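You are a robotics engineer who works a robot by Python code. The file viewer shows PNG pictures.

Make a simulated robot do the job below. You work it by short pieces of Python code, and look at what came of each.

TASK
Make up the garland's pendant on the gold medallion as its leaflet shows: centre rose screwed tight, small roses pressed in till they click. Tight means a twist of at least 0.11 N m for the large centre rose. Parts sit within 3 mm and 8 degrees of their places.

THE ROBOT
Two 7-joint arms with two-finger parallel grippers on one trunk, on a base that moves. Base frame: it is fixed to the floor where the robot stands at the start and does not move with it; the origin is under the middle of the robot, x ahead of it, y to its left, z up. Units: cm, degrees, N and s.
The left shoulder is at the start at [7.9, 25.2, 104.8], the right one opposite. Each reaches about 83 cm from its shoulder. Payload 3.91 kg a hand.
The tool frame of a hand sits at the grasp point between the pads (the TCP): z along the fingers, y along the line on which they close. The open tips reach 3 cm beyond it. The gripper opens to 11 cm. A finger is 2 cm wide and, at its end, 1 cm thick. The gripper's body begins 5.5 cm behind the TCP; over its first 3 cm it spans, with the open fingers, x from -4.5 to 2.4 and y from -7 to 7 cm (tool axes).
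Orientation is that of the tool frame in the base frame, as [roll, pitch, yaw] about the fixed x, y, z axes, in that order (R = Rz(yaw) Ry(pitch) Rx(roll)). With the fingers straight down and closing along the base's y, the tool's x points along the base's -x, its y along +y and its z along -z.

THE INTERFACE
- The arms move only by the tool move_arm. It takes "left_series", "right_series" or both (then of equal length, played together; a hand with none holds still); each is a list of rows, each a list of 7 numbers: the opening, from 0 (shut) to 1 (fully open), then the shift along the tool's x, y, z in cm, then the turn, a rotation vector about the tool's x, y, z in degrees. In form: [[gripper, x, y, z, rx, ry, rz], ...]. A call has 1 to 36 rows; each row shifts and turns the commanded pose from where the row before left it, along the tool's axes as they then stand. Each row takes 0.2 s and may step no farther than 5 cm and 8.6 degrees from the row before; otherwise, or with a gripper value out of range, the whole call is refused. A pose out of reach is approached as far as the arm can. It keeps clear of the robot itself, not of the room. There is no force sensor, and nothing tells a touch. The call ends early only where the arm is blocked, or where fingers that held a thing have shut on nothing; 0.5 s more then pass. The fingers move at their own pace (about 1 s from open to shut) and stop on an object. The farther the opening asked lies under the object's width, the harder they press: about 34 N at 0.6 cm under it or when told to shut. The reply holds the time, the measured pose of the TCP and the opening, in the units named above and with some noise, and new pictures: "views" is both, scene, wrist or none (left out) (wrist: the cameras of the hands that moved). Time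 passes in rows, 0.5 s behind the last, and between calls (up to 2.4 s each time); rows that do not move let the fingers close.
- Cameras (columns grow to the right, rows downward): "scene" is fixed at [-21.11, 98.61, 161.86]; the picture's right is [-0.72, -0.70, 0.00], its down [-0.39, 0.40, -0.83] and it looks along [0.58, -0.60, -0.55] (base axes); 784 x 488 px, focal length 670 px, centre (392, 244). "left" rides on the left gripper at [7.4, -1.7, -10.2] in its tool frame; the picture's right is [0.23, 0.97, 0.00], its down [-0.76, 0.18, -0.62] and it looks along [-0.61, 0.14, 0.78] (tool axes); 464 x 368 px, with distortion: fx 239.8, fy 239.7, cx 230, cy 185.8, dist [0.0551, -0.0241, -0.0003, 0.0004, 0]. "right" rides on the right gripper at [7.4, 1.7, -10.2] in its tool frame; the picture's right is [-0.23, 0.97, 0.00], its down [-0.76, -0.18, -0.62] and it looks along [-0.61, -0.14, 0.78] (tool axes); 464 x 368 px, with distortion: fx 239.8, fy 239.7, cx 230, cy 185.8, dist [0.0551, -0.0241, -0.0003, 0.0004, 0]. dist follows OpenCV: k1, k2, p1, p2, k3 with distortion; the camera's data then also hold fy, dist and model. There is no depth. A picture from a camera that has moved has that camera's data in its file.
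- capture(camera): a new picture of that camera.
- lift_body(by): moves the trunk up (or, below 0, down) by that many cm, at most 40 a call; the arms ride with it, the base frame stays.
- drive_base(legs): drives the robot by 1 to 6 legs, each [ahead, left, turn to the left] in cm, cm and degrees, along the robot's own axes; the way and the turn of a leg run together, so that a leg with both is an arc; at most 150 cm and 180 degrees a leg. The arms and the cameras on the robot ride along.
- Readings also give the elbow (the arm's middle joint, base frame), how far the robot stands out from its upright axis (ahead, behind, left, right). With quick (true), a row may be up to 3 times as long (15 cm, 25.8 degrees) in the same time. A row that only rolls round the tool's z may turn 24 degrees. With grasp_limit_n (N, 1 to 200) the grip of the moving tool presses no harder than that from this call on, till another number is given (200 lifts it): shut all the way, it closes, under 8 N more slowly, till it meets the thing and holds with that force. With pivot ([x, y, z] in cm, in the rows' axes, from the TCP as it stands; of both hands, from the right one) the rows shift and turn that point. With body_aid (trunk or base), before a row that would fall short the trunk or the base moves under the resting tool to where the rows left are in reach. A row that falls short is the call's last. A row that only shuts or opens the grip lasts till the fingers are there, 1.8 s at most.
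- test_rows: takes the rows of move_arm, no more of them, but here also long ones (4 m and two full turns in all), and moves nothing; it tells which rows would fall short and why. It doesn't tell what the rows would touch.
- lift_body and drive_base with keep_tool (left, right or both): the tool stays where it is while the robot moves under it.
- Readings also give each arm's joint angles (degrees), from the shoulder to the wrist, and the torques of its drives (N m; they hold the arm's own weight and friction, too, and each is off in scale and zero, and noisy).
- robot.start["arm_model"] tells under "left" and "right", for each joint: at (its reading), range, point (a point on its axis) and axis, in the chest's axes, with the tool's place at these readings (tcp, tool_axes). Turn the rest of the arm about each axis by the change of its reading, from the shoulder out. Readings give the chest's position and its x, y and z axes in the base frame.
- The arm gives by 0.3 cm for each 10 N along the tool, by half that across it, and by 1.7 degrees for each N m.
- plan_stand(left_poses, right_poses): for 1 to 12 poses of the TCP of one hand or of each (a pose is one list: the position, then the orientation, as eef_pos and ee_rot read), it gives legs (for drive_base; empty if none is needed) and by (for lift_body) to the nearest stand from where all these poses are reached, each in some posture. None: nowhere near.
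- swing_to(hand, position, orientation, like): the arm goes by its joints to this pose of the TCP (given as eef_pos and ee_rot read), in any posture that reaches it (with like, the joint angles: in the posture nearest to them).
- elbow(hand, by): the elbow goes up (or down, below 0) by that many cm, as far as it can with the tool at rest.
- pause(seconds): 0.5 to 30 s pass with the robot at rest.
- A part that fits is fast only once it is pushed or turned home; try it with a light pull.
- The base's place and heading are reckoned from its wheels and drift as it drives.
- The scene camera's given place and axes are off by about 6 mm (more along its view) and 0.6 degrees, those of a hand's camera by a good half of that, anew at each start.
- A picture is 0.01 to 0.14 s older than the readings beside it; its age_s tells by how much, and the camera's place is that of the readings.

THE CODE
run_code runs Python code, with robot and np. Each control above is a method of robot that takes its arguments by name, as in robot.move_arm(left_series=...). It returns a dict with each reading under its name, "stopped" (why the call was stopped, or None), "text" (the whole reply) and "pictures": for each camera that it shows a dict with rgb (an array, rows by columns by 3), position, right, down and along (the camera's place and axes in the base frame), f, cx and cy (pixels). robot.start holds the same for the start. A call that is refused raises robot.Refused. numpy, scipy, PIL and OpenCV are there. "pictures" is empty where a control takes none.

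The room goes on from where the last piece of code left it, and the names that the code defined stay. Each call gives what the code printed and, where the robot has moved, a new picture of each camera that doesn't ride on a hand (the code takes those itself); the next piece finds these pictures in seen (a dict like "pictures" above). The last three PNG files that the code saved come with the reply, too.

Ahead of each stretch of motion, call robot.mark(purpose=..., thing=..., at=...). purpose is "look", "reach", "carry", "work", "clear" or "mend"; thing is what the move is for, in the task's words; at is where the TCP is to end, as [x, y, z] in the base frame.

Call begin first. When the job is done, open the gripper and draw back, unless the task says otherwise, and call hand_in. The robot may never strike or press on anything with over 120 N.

Request:
begin()

```text
The code runs in /workdir/runs/start0.
t: 0.0
left_eef_pos: [48.33, 11.72, 99.96]
left_ee_rot: [180.0, 0.1, 180.0]
left_grip_width: 11.0
left_joint angles: [122.6, 27.1, -64.1, 102.0, 95.2, -115.2, 75.9]
left_joint torques: [13.78, -1.04, 11.45, -1.1, -0.19, 0.06, -0.17]
left_elbow: [38.78, 37.7, 105.74]
right_eef_pos: [33.12, -15.52, 104.49]
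right_ee_rot: [-180.0, -0.1, -180.0]
right_grip_width: 10.99
right_joint angles: [128.5, 35.9, -55.2, 129.5, -60.3, 115.2, -78.2]
right_joint torques: [14.56, -0.83, 5.01, -1.9, -0.08, -0.07, 0.22]
right_elbow: [35.75, -42.58, 109.22]
trunk travel left (down, up): [-30.9, 20.5]
robot x, y, heading: [-0.26, -0.02, -0.3]
stands out: [52.9, 31.4, 45.3, 50.4]
chest position: [6.34, -0.02, 105.88]
chest axes: [[0.8376, 0.0, -0.5463], [0.0, 1.0, 0.0], [0.5463, 0.0, 0.8376]]
at 0 s; pictures: scene
```

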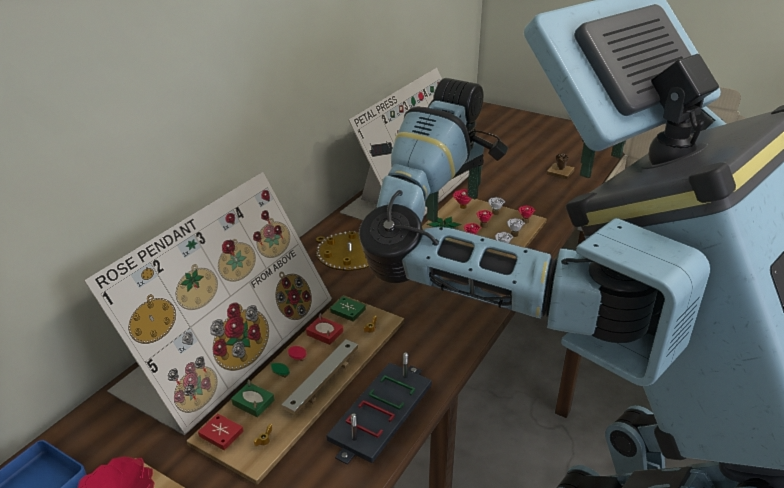

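```python
from PIL import Image
import cv2, json
print(robot.start.keys())
print(robot.start['arm_model'])
def save(p,name,s=1,crop=None):
    im=Image.fromarray(p['rgb'] if isinstance(p,dict) else p)
    if crop: im=im.crop(crop)
    if s!=1: im=im.resize((int(im.width*s),int(im.height*s)),Image.LANCZOS)
    im.save(name)
P0={}
for c in ['scene','left','right']:
    r=robot.capture(camera=c)
    P0[c]=r['pictures'][c]
    print({k:v for k,v in P0[c].items() if k!='rgb'})
save(P0['scene'],'s.png',4,(70,160,350,440))
save(P0['left'],'l.png',2.5)
save(P0['right'],'r.png',2.5)
```

```text
dict_keys(['stopped', 'text', 't', 'left_eef_pos', 'left_ee_rot', 'left_grip_width', 'left_joint angles', 'left_joint torques', 'left_elbow', 'right_eef_pos', 'right_ee_rot', 'right_grip_width', 'right_joint angles', 'right_joint torques', 'right_elbow', 'trunk travel left (down, up)', 'robot x, y, heading', 'stands out', 'chest position', 'chest axes', 'pictures', 'arm_model'])
{'left': {'at': [122.55, 27.13, -64.11, 101.97, 95.17, -115.17, 75.92], 'range': [[-66.0, 170.0], [-23.0, 147.0], [-147.0, 147.0], [2.0, 144.0], [-164.0, 164.0], [-115.0, 115.0], [-172.0, 172.0]], 'point': [[2.0, 18.2, 0.0], [2.0, 25.2, 0.0], [9.49, 29.75, 4.78], [27.3, 37.97, 17.7], [29.1, 30.18, 24.16], [28.12, 11.85, 34.12], [31.12, 11.85, 29.51]], 'axis': [[0.0, -1.0, 0.0], [-0.5381, 0.0, 0.8429], [-0.7501, -0.456, -0.4789], [0.6519, -0.3885, -0.6512], [0.0472, 0.8779, -0.4766], [-0.8124, -0.2439, -0.5296], [-0.546, -0.0003, 0.8378]], 'slides': [False, False, False, False, False, False, False], 'tcp': [38.49, 11.85, 18.2], 'tool_axes': [[-0.8378, -0.0007, -0.546], [-0.0007, 1.0, -0.0001], [0.546, 0.0003, -0.8378]]}, 'right': {'at': [128.47, 35.92, -55.17, 129.53, -60.28, 115.16, -78.23], 'range': [[-66.0, 170.0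], [-23.0, 147.0], [-147.0, 147.0], [2.0, 144.0], [-164.0, 164.0], [-115.0, 115.0], [-172.0, 172.0]], 'point': [[2.0, -18.2, 0.0], [2.0, -25.2, 0.0], [8.33, -31.06, 5.03], [23.17, -42.73, 19.01], [20.87, -34.11, 24.11], [12.79, -15.6, 29.44], [15.8, -15.6, 24.83]], 'axis': [[0.0, -1.0, 0.0], [0.6221, 0.0, -0.7829], [0.634, -0.5867, 0.5038], [-0.773, -0.4625, 0.4342], [-0.3868, 0.8861, 0.2552], [-0.8199, -0.2038, -0.535], [0.5465, 0.0, -0.8375]], 'slides': [False, False, False, False, False, False, False], 'tcp': [23.17, -15.6, 13.53], 'tool_axes': [[-0.8375, 0.0002, -0.5465], [0.0002, 1.0, 0.0001], [0.5465, 0.0, -0.8375]]}}
{'position': array([-21.11,  98.61, 161.86]), 'right': array([-0.7156, -0.6985,  0.    ]), 'down': array([-0.3864,  0.3958, -0.8331]), 'along': array([ 0.5819, -0.5961, -0.5532]), 'f': 670.4, 'cx': 392.0, 'cy': 244.0, 'age_s': 0.058}
{'position': array([ 41.13,  10.05, 110.38]), 'right': array([-2.277e-01,  9.737e-01,  3.000e-04]), 'down': array([0.7618, 0.1779, 0.6229]), 'along': array([ 0.6065,  0.142 , -0.7823]), 'f': 239.8, 'cx': 230.0, 'cy': 185.8, 'fy': 239.7, 'dist': array([ 0.0551, -0.0241, -0.0003,  0.0004,  0.    ]), 'model': 'radial', 'age_s': 0.029}
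{'position': array([ 25.77, -13.88, 114.7 ]), 'right': array([ 0.2273,  0.9738, -0.001 ]), 'down': array([ 0.7621, -0.1773,  0.6227]), 'along': array([ 0.6062, -0.1423, -0.7825]), 'f': 239.8, 'cx': 230.0, 'cy': 185.8, 'fy': 239.7, 'dist': array([ 0.0551, -0.0241, -0.0003,  0.0004,  0.    ]), 'model': 'radial', 'age_s': 0.025}
at 0 s; pictures: s.png, l.png, r.png
```

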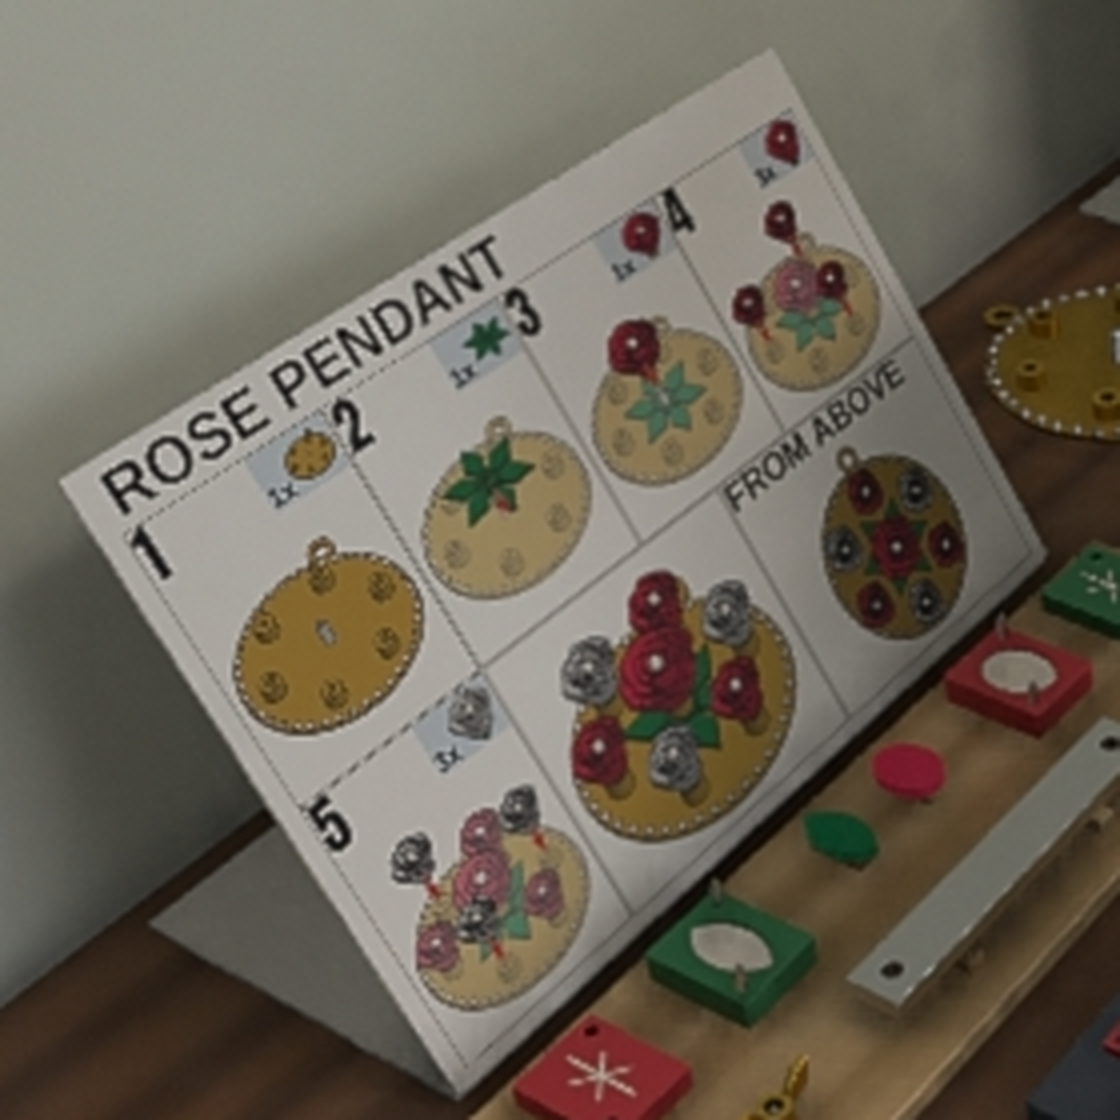

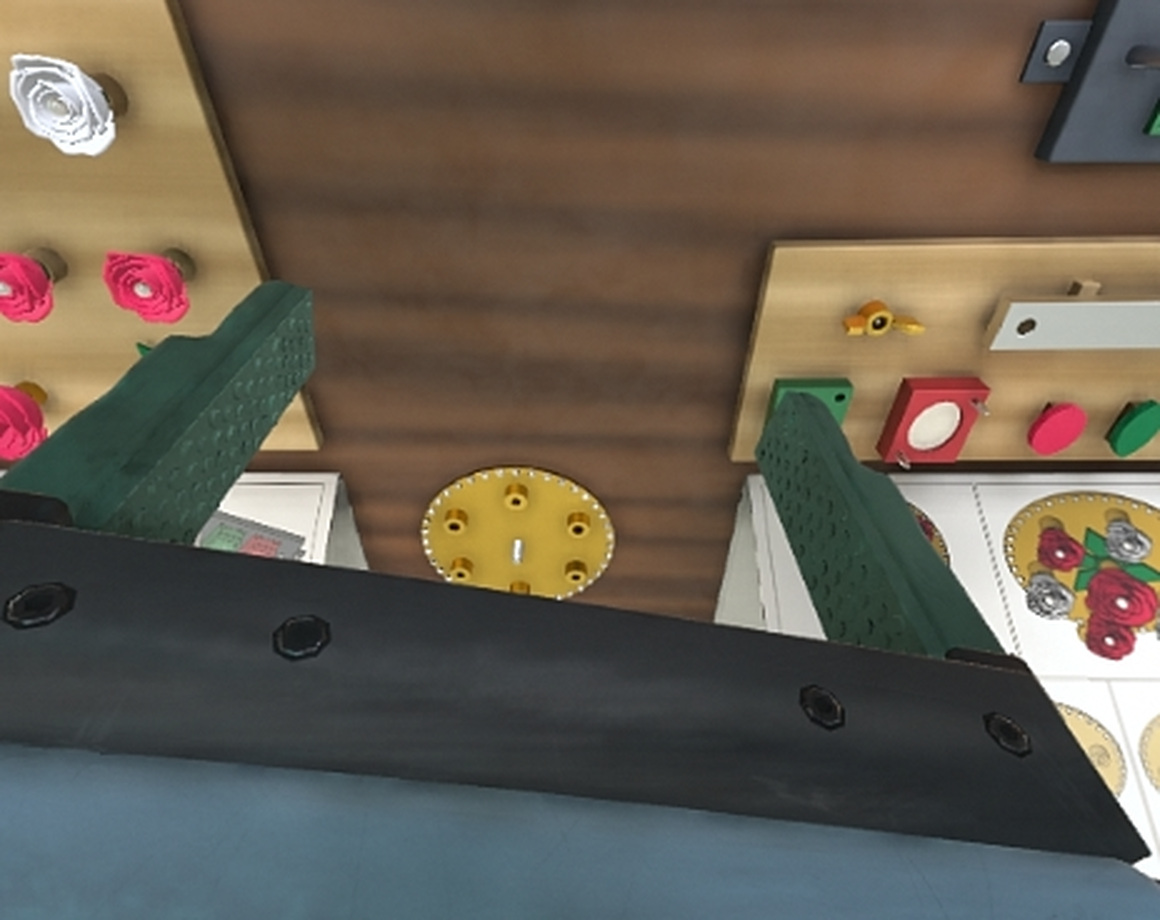

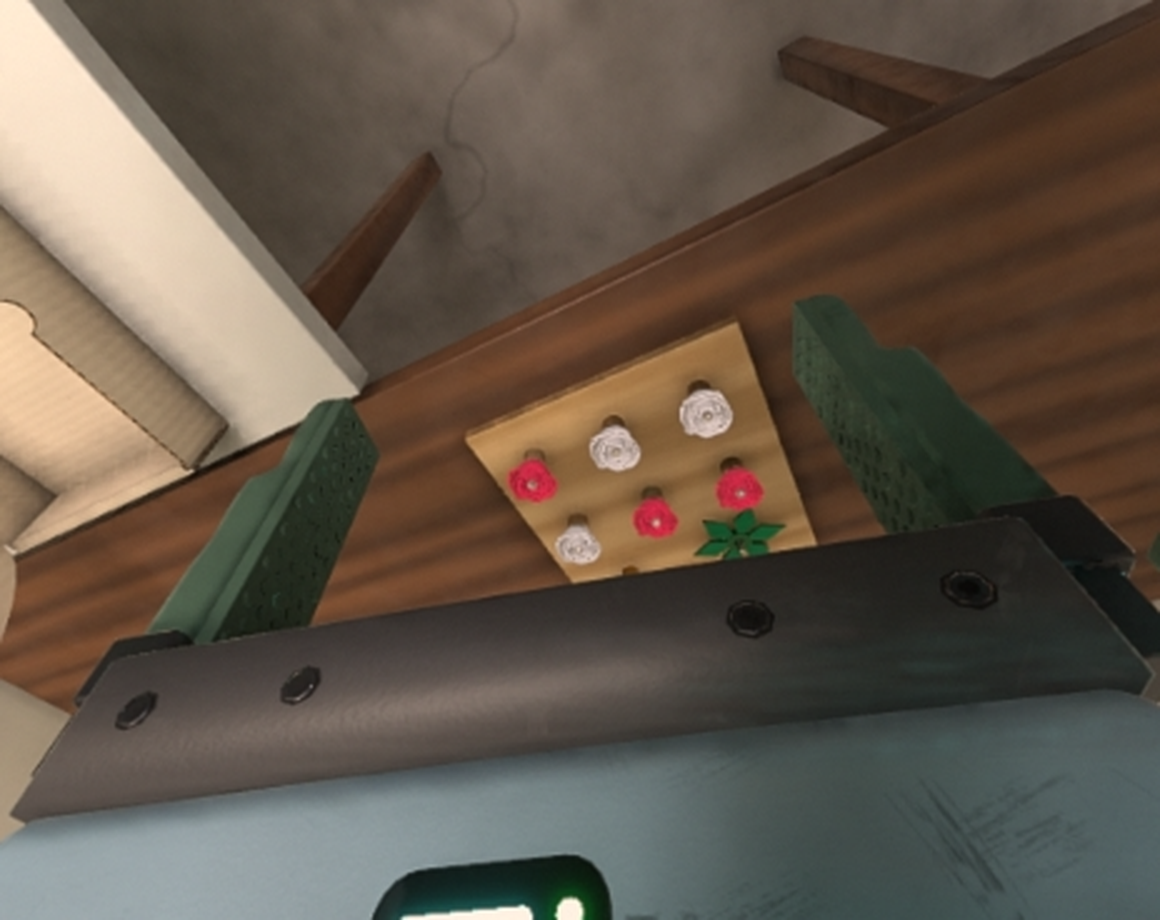

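```python
def cap(c,n=1):
    ps=[robot.capture(camera=c)['pictures'][c] for _ in range(n)]
    p=dict(ps[0])
    p['rgb']=np.clip(np.mean([q['rgb'].astype(float) for q in ps],0)+.5,0,255).astype(np.uint8)
    for k in ['position','right','down','along']:
        p[k]=np.mean([q[k] for q in ps],0)
    return p
S0=cap('scene',8); L0=cap('left',6); R0=cap('right',6)
print(robot.capture(camera='left')['text'])
save(S0,'s.png',5,(300,160,570,300))
# rectify leaflet
src=np.float32([[85.5,280.5],[263,172.5],[332,298.5],[184.5,434.5]])
dst=np.float32([[0,0],[1400,0],[1400,1000],[0,1000]])
H=cv2.getPerspectiveTransform(src-0.5,dst)
w=cv2.warpPerspective(S0['rgb'],H,(1400,1000),flags=cv2.INTER_CUBIC)
w=np.clip(w*1.5,0,255).astype(np.uint8)
save(w,'leaf.png')
save(L0,'l.png',8,(150,170,270,260))
```

```text
taken
at 0 s; pictures: s.png, leaf.png, l.png
```

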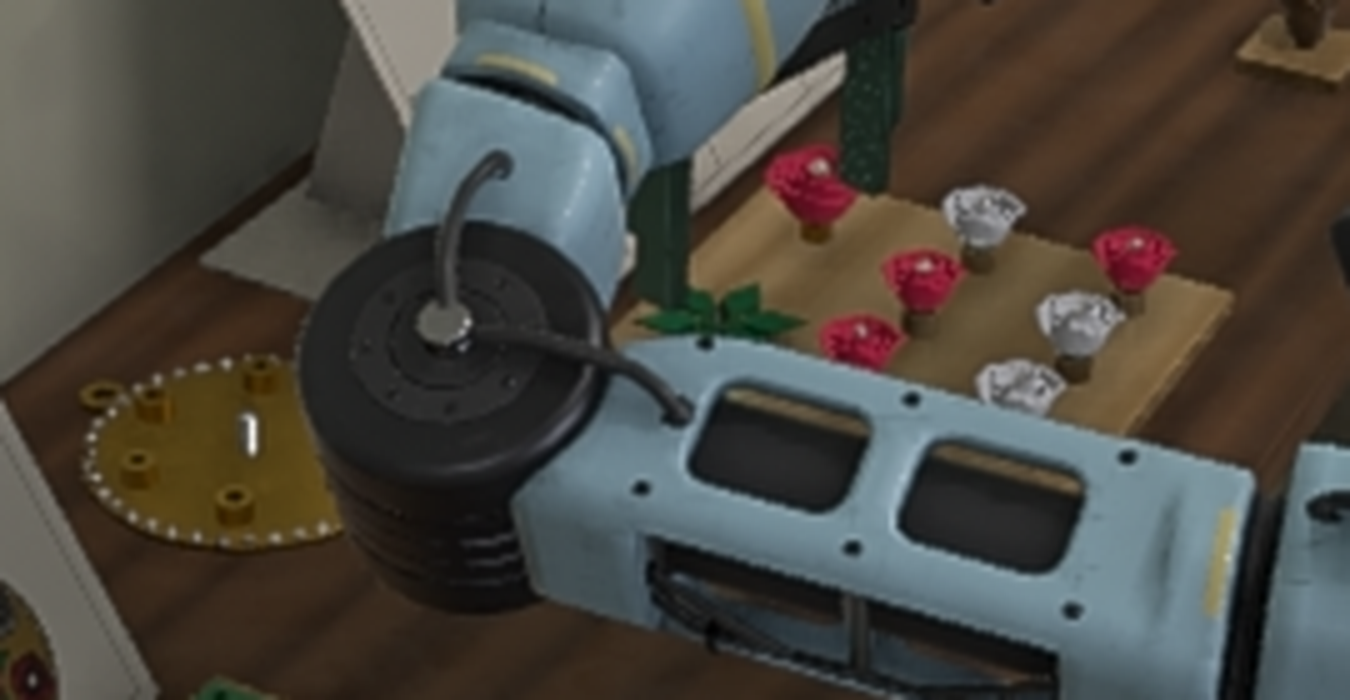

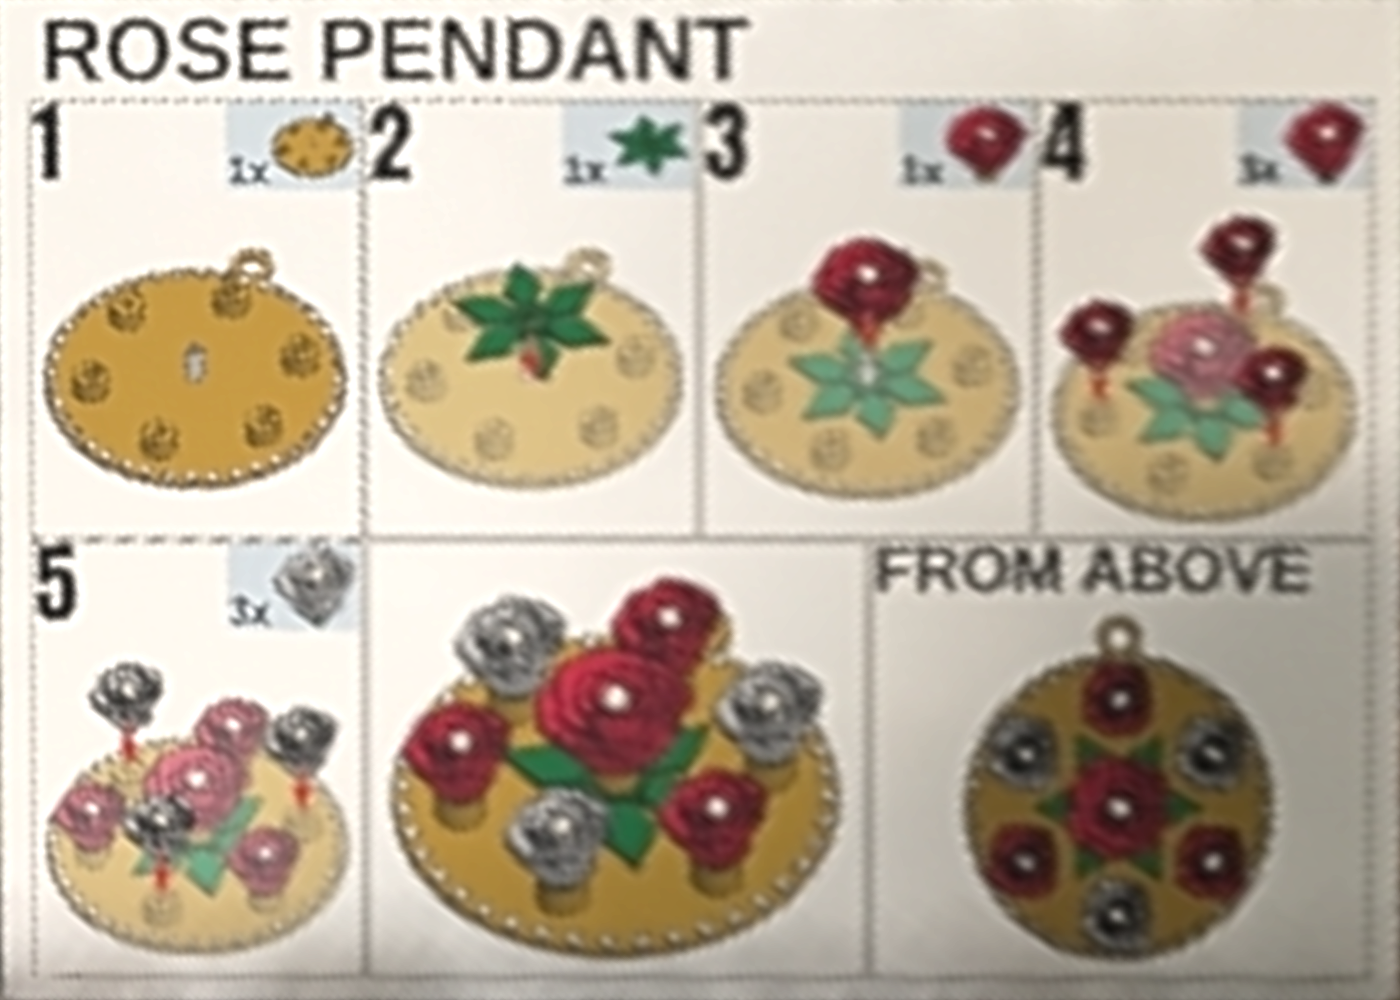

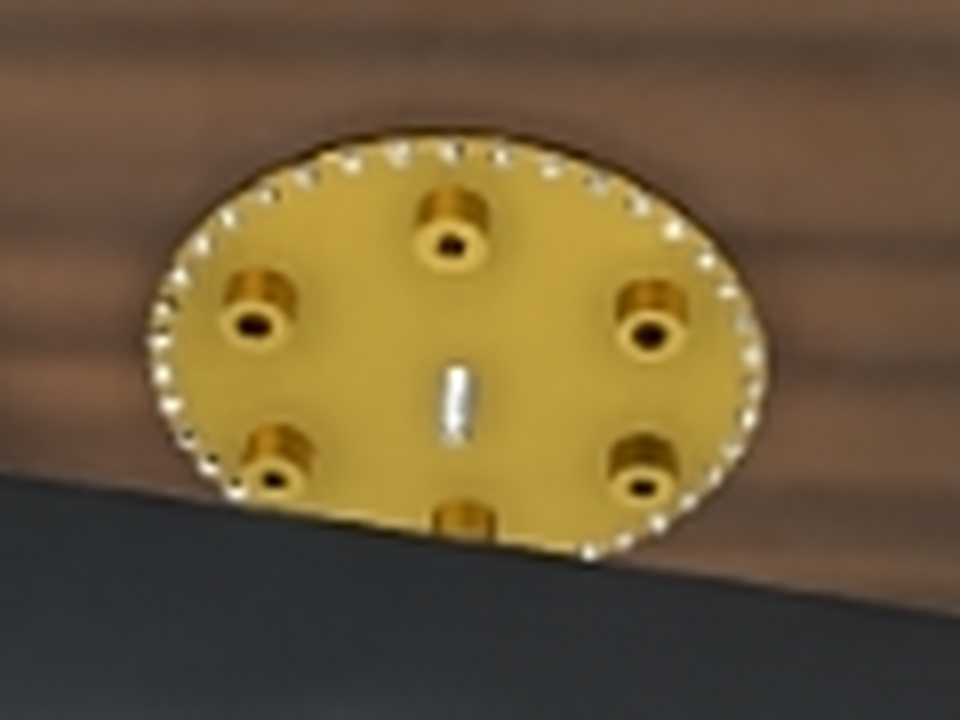

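```python
from scipy.spatial.transform import Rotation as Rot
from scipy.optimize import least_squares
np.set_printoptions(precision=3,suppress=True,linewidth=160)
def Kd(p):
    K=np.array([[p['f'],0,p['cx']],[0,p.get('fy',p['f']),p['cy']],[0,0,1.]])
    return K,np.array(p.get('dist',np.zeros(5)),float)
def Rc(p):
    M=np.stack([p['right'],p['down'],p['along']],1).astype(float)
    u,s,vt=np.linalg.svd(M); return u@vt
def ray(p,uv):
    K,d=Kd(p)
    x=cv2.undistortPoints(np.array([[uv]],float),K,d)[0,0]
    v=Rc(p)@np.array([x[0],x[1],1]); return np.array(p['position'],float),v/np.linalg.norm(v)
def proj(p,X):
    K,d=Kd(p); X=np.atleast_2d(np.array(X,float))
    Xc=(X-p['position'])@Rc(p)
    uv=cv2.projectPoints(Xc,np.zeros(3),np.zeros(3),K,d)[0][:,0]
    return uv if len(uv)>1 else uv[0]
def onz(p,uv,z):
    o,v=ray(p,uv); return o+v*(z-o[2])/v[2]
def tri(obs):
    A=np.zeros((3,3));b=np.zeros(3)
    for p,uv in obs:
        o,v=ray(p,uv);M=np.eye(3)-np.outer(v,v);A+=M;b+=M@o
    X=np.linalg.solve(A,b)
    return X,[np.round(proj(p,X)-uv,2) for p,uv in obs]
s_=lambda x,y:(300+x/5,160+y/5)
l_=lambda x,y:(150+x/8,170+y/8)
print('stud top',tri([(S0,s_(248,417)),(L0,l_(455,432))]))
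print('sock +y near',tri([(S0,s_(234,497)),(L0,l_(650,334))]))
print('sock +y far',tri([(S0,s_(137,462)),(L0,l_(642,485))]))
print('sock -y far',tri([(S0,s_(260,368)),(L0,l_(273,479))]))
h=lambda x,y:(x/2.5,y/2.5)
print('white1',tri([(R0,h(707,413)),(L0,h(57,104))]),tri([(R0,h(707,413)),(L0,h(57,104)),(S0,s_(1020,378))]))
print('red1',tri([(R0,h(741,490)),(L0,h(143,290))]),tri([(R0,h(741,490)),(L0,h(143,290)),(S0,s_(861,330))]))
print('red2',tri([(R0,h(657,521)),(L0,h(4,289)),(S0,s_(924,265))]))
print('red3',tri([(R0,h(532,482)),(S0,s_(1135,243))]))
print('w2',tri([(R0,h(616,451)),(S0,s_(1081,308))]))
print('w3',tri([(R0,h(578,546)),(S0,s_(984,199))]))
print('star',tri([(R0,h(740,540)),(S0,s_(718,318))]))
print('board corner',tri([(R0,h(467,437)),(S0,s_(1232,292))]))
save(R0,'r.png',8,(180,120,340,240))
save(L0,'l.png',6,(0,0,140,200))
save(S0,'s.png',10,(420,180,550,255))
```

```text
stud top (array([75.998, 13.65 , 77.477]), [array([-1.81, -3.14]), array([ 0.62, -4.23])])
sock +y near (array([72.564, 17.728, 76.605]), [array([-1.92, -2.83]), array([ 0.35, -3.95])])
sock +y far (array([77.849, 18.814, 76.612]), [array([-1.75, -3.15]), array([ 0.54, -3.98])])
sock -y far (array([79.656,  9.512, 76.655]), [array([-1.65, -3.2 ]), array([ 0.82, -4.16])])
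white1 (array([ 50.306, -10.352,  80.196]), [array([-0.19,  0.77]), array([ 0.69, -1.07])]) (array([ 50.275, -10.462,  79.705]), [array([-1.32, -0.83]), array([ 2.47, -2.4 ]), array([-1.28, -1.82])])
red1 (array([58.201, -8.515, 80.097]), [array([-0.22,  1.41]), array([ 1.17, -1.8 ])]) (array([58.061, -8.582, 79.78 ]), [array([-0.98, -0.16]), array([ 1.74, -3.91]), array([-1.58, -2.04])])
red2 (array([ 59.618, -15.272,  79.883]), [array([-0.89, -0.76]), array([ 1.92, -3.73]), array([-1.66, -2.39])])
red3 (array([ 53.2  , -23.748,  79.851]), [array([-0.48, -1.95]), array([-0.99, -1.24])])
w2 (array([ 51.627, -17.024,  79.882]), [array([-0.63, -2.44]), array([-1.24, -1.51])])
w3 (array([ 60.703, -21.859,  80.006]), [array([-0.2 , -1.39]), array([-0.58, -1.02])])
star (array([66.241, -8.42 , 76.823]), [array([-0.31, -1.83]), array([-0.78, -1.49])])
board corner (array([ 50.429, -28.545,  76.189]), [array([-0.79, -2.17]), array([-1.35, -1.27])])
at 0 s; pictures: r.png, l.png, s.png
```

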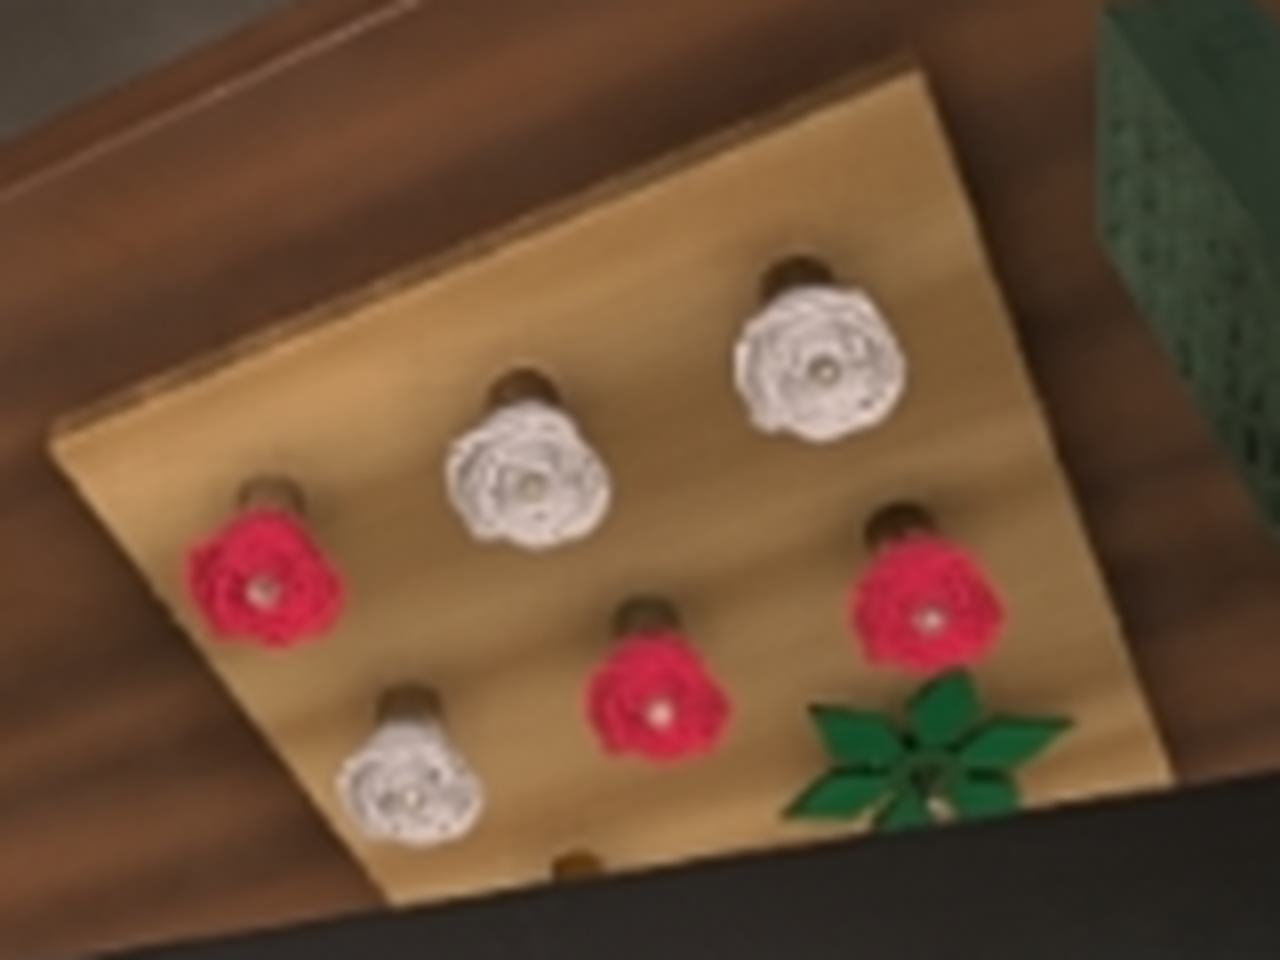

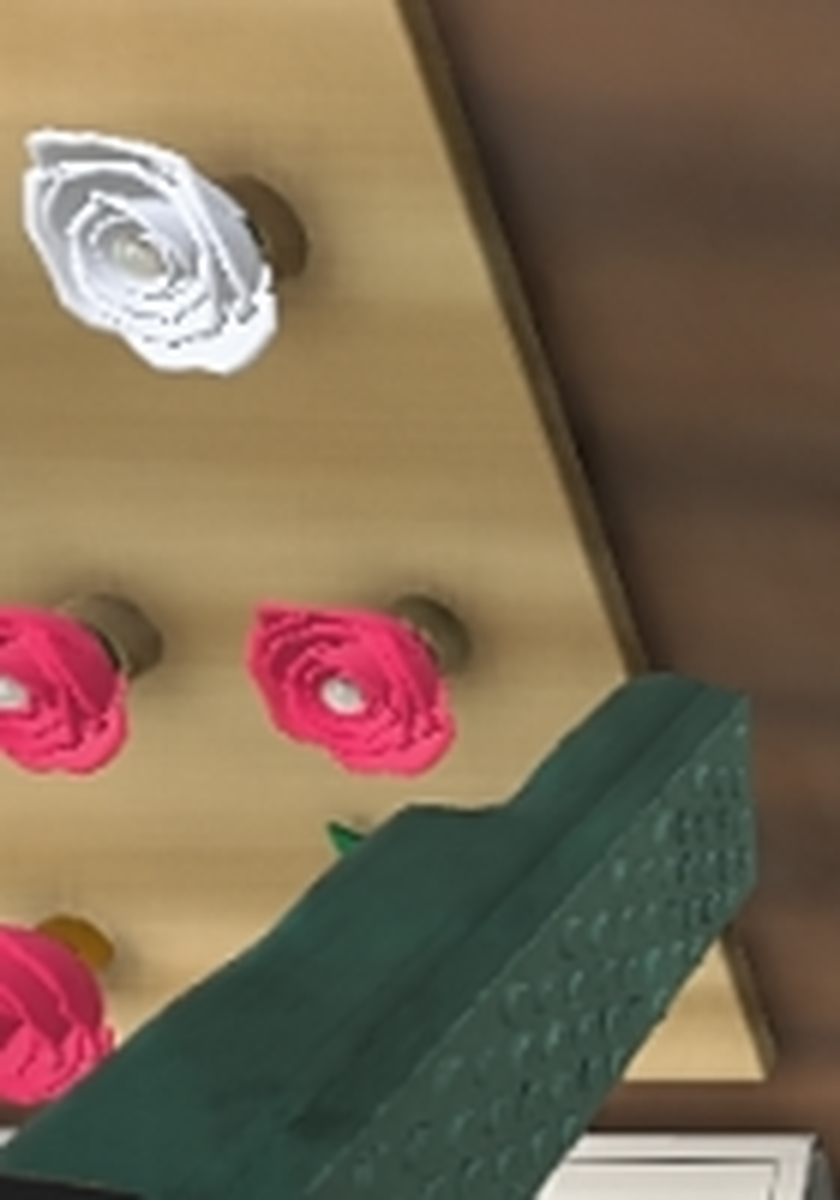

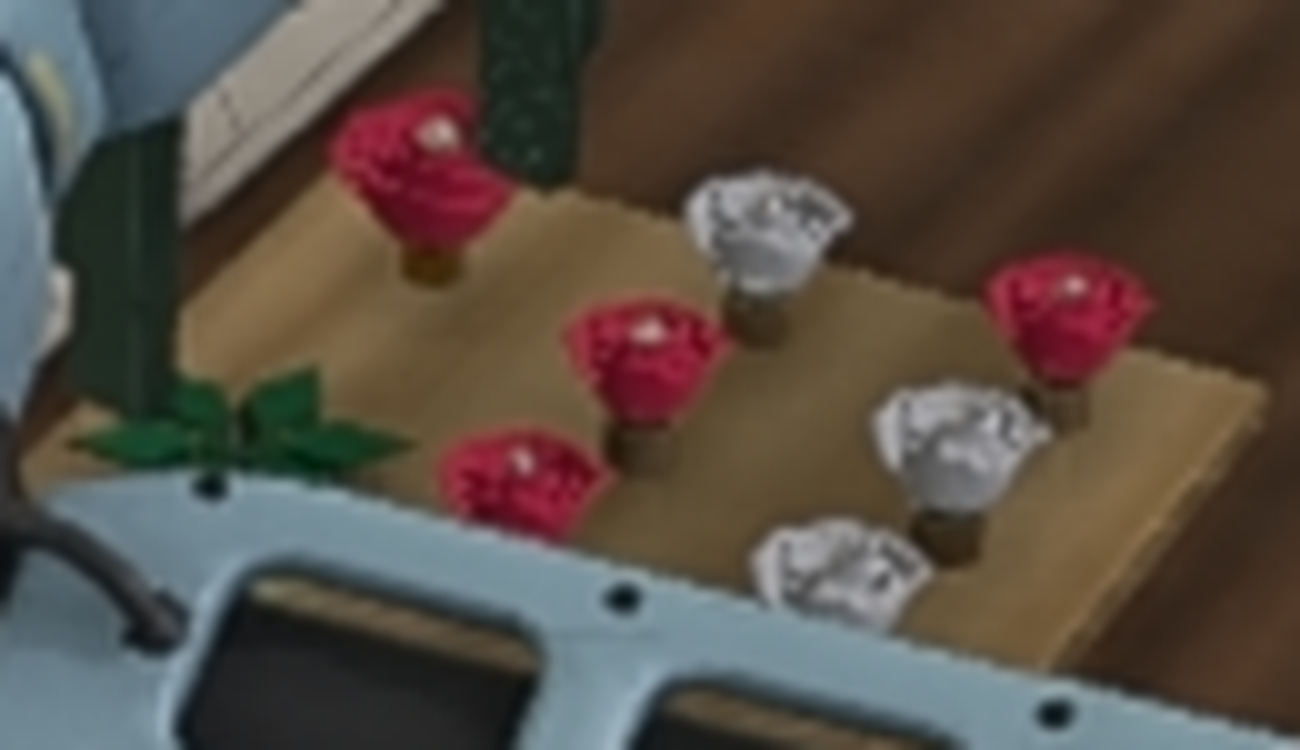

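```python
def ortho(p,z,x0,x1,y0,y1,s=10,grid=10):
    # image: up = +x, left=+y
    H_=int((x1-x0)*s);W_=int((y1-y0)*s)
    ii,jj=np.mgrid[0:H_,0:W_]
    X=np.stack([x1-ii/s,y1-jj/s,np.full(ii.shape,float(z))],-1).reshape(-1,3)
    Xc=(X-p['position'])@Rc(p);K,d=Kd(p)
    x=Xc[:,0]/Xc[:,2];y=Xc[:,1]/Xc[:,2];r2=x*x+y*y
    f=1+d[0]*r2+d[1]*r2*r2
    u=K[0,0]*(x*f+2*d[2]*x*y+d[3]*(r2+2*x*x))+K[0,2];v=K[1,1]*(y*f+d[2]*(r2+2*y*y)+2*d[3]*x*y)+K[1,2]
    bad=(Xc[:,2]<=0)|(r2>2);u[bad]=-10
    im=cv2.remap(p['rgb'],u.reshape(H_,W_).astype(np.float32),v.reshape(H_,W_).astype(np.float32),cv2.INTER_CUBIC)
    if grid:
        ov=im.copy()
        for x in np.arange(np.ceil(x0/grid)*grid,x1,grid):
            i=int(round((x1-x)*s));cv2.line(ov,(0,i),(W_,i),(0,255,255),1);cv2.putText(ov,'%g'%x,(2,i-2),0,0.5,(0,255,255),2)
        for y in np.arange(np.ceil(y0/grid)*grid,y1,grid):
            j=int(round((y1-y)*s));cv2.line(ov,(j,0),(j,H_),(0,255,255),1);cv2.putText(ov,'%g'%y,(j+2,14),0,0.5,(0,255,255),2)
        im=cv2.addWeighted(im,.55,ov,.45,0)
    return im
save(ortho(S0,75,10,110,-60,70,8),'s.png')
save(ortho(L0,75,30,100,-30,60,12),'l.png')
save(ortho(R0,75,10,80,-60,30,12),'r.png')
print('legs',onz(S0,(563,415),0),onz(R0,h(432,160),0),onz(R0,h(790,55),0))
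print('big rose',onz(S0,(420+43.8,180+13.2),80.5))
print('leaflet L', tri([(S0,(332,298.5)),(L0,h(750,476))]))
ps=[[76,13.6,80,180,0,180],[81.5,14.5,80,180,0,180],[51,-10,82,180,0,180],[53,-24,82,180,0,180],[68,-18,82,180,0,180]]
print(robot.plan_stand(right_poses=ps)['text'])
print(robot.plan_stand(left_poses=ps)['text'])
print(robot.plan_stand(right_poses=ps,left_poses=[[74,21,79,180,0,180]])['text'])
```

```text
legs [ 42.484 -43.734   0.   ] [ 43.716 -43.507   0.   ] [42.751 16.44   0.   ]
big rose [ 67.64  -17.765  80.5  ]
leaflet L (array([65.081, 28.87 , 75.846]), [array([-2.38, -2.79]), array([ 0.1 , -4.15])])
legs: [[15.0, 37.5, 0.0], [0.0, 0.0, 15.0]]
by: -10.0
legs: [[15.0, -7.5, 0.0], [0.0, 0.0, -15.0]]
by: -10.0
legs: None
by: None
at 0 s; pictures: scene, s.png, l.png, r.png
```

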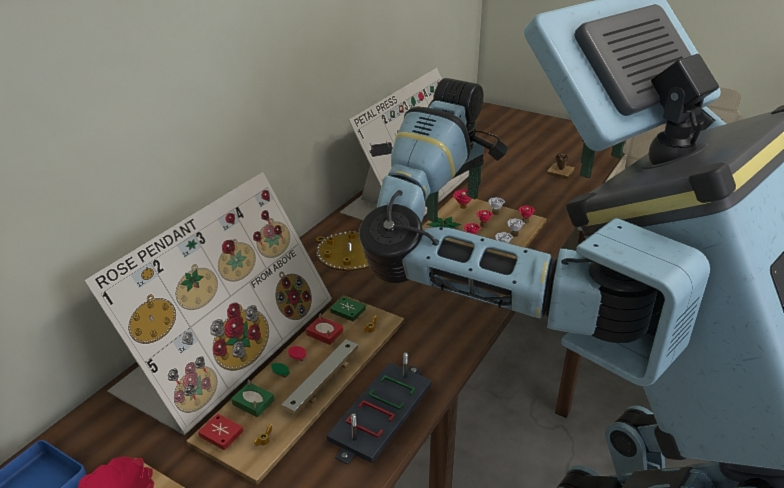

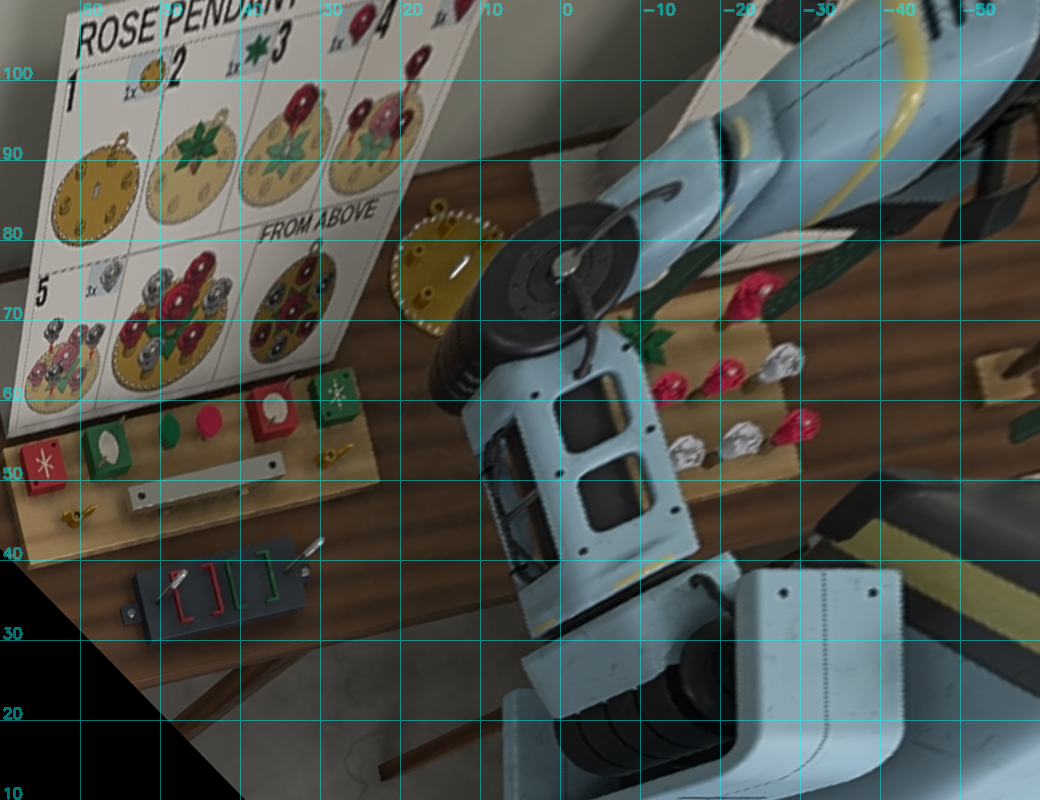

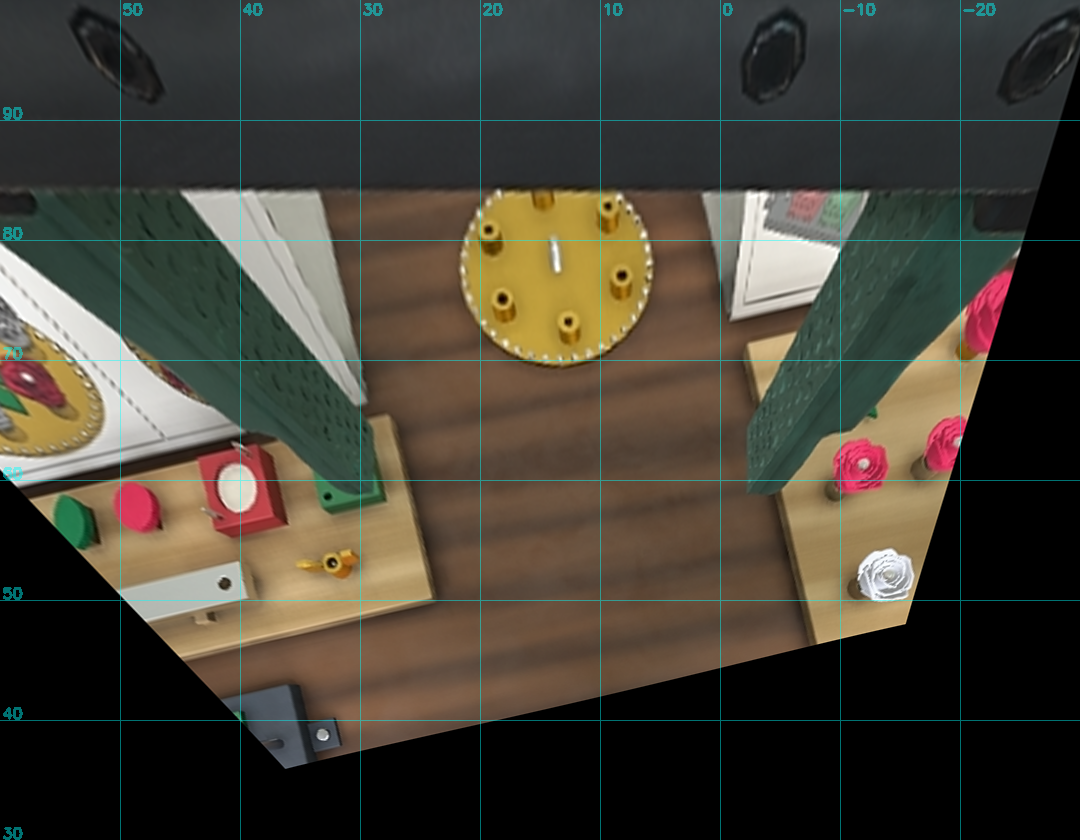

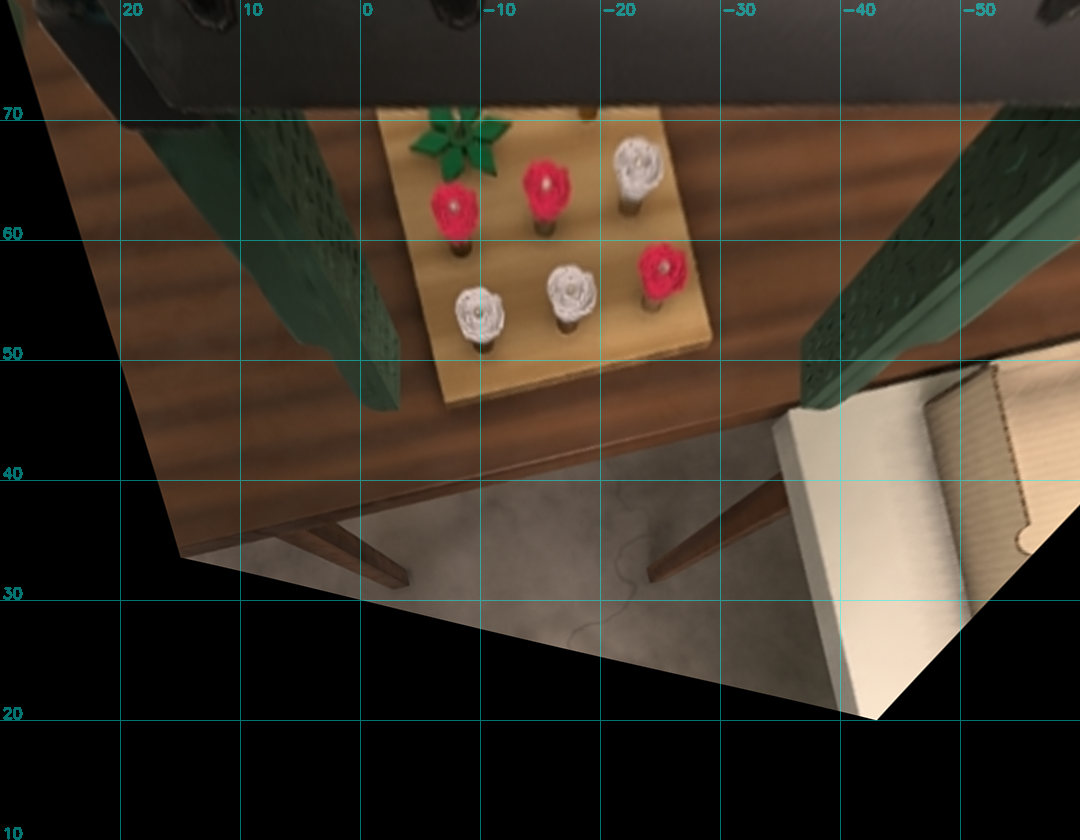

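```python
save(np.clip(S0['rgb']*2.0,0,255).astype(np.uint8),'s.png',3.5,(400,260,784,488))
for z in [10,20,30,40]: print(z,onz(S0,(565,478),z),onz(S0,(580,466),z))
def pose(r,hd): return np.array(r[hd+'_eef_pos'],float),Rot.from_euler('xyz',r[hd+'_ee_rot'],degrees=True)
def row(p0,R0_,p1,R1,g):
    return [float(g)]+list(map(float,R0_.inv().apply(np.array(p1)-p0)))+list(map(float,(R0_.inv()*R1).as_rotvec(degrees=True)))
def RD(yaw=0,tilt=0):
    # fingers down, yaw about z; tilt>0: fingers point forward
    return Rot.from_euler('z',yaw,degrees=True)*Rot.from_euler('y',-tilt,degrees=True)*Rot.from_euler('xyz',[180,0,180],degrees=True)
pl,Rl=pose(robot.start,'left');pr,Rr=pose(robot.start,'right')
for t in [(76,13.6,81),(81.5,14.7,81),(66,-8,80),(68,-18,81),(53,-24,81)]:
    print(t,'L',robot.test_rows(left_series=[row(pl,Rl,t,RD(),1)])['text'])
    print(t,'R',robot.test_rows(right_series=[row(pr,Rr,t,RD(),1)])['text'])
    print(robot.plan_stand(left_poses=[list(t)+[180,0,180]])['text'])
```

```text
10 [ 26.103 -16.233  10.   ] [ 25.286 -22.459  10.   ]
20 [22.994 -8.671 20.   ] [ 22.231 -14.487  20.   ]
30 [19.885 -1.108 30.   ] [19.175 -6.515 30.   ]
40 [16.776  6.454 40.   ] [16.12   1.458 40.   ]
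(76, 13.6, 81) L left hand would fall short: row 1 (row 1: the arm is stretched; short by 6.4 cm and 0.0 degrees; no clear posture reaches the last pose from here; it does with the base 10.0 cm ahead and 0.0 to the left; with body_aid the robot looks for a place from which the rows are in reach)
(76, 13.6, 81) R right hand would fall short: row 1 (row 1: the arm would meet the robot's body; short by 16.6 cm and 0.0 degrees; no clear posture reaches the last pose from here; it does with the base 14.1 cm ahead and 14.1 to the left; with body_aid the robot looks for a place from which the rows are in reach)
legs: [[15.0, -7.5, 0.0]]
by: -10.0
(81.5, 14.7, 81) L left hand would fall short: row 1 (row 1: the arm is stretched; short by 12.3 cm and 0.0 degrees; no clear posture reaches the last pose from here; it does with the base 20.0 cm ahead and 0.0 to the left; with body_aid the robot looks for a place from which the rows are in reach)
(81.5, 14.7, 81) R right hand would fall short: row 1 (row 1: the arm would meet the robot's body; short by 22.2 cm and 0.0 degrees; no clear posture reaches the last pose from here; it does with the base 21.2 cm ahead and 21.2 to the left; with body_aid the robot looks for a place from which the rows are in reach)
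legs: [[22.5, -15.0, 0.0]]
by: 0.0
(66, -8, 80) L left hand would fall short: row 1 (row 1: the arm would meet the robot's body; short by 4.8 cm and 0.0 degrees; no clear posture reaches the last pose from here; it does with the base 10.0 cm ahead and 0.0 to the left; it does with the tool turned by [0.0, -30.0, 0.0] degrees about the base axes; with body_aid the robot looks for a place from which the rows are in reach)
(66, -8, 80) R every row is in reach
legs: [[15.0, -7.5, 0.0]]
by: 0.0
(68, -18, 81) L left hand would fall short: row 1 (row 1: the arm would meet the robot's body; short by 14.4 cm and 0.0 degrees; no clear posture reaches the last pose from here; it does with the base 14.1 cm ahead and -14.1 to the left; with body_aid the robot looks for a place from which the rows are in reach)
(68, -18, 81) R every row is in reach
legs: [[22.5, -15.0, 0.0]]
by: 0.0
(53, -24, 81) L left hand would fall short: row 1 (row 1: the arm would meet the robot's body; short by 11.3 cm and 0.0 degrees; no clear posture reaches the last pose from here; it does with the base 7.1 cm ahead and -7.1 to the left; with body_aid the robot looks for a place from which the rows are in reach)
(53, -24, 81) R every row is in reach
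legs: [[7.5, -15.0, 0.0]]
by: 0.0
at 0 s; pictures: scene, s.png
```

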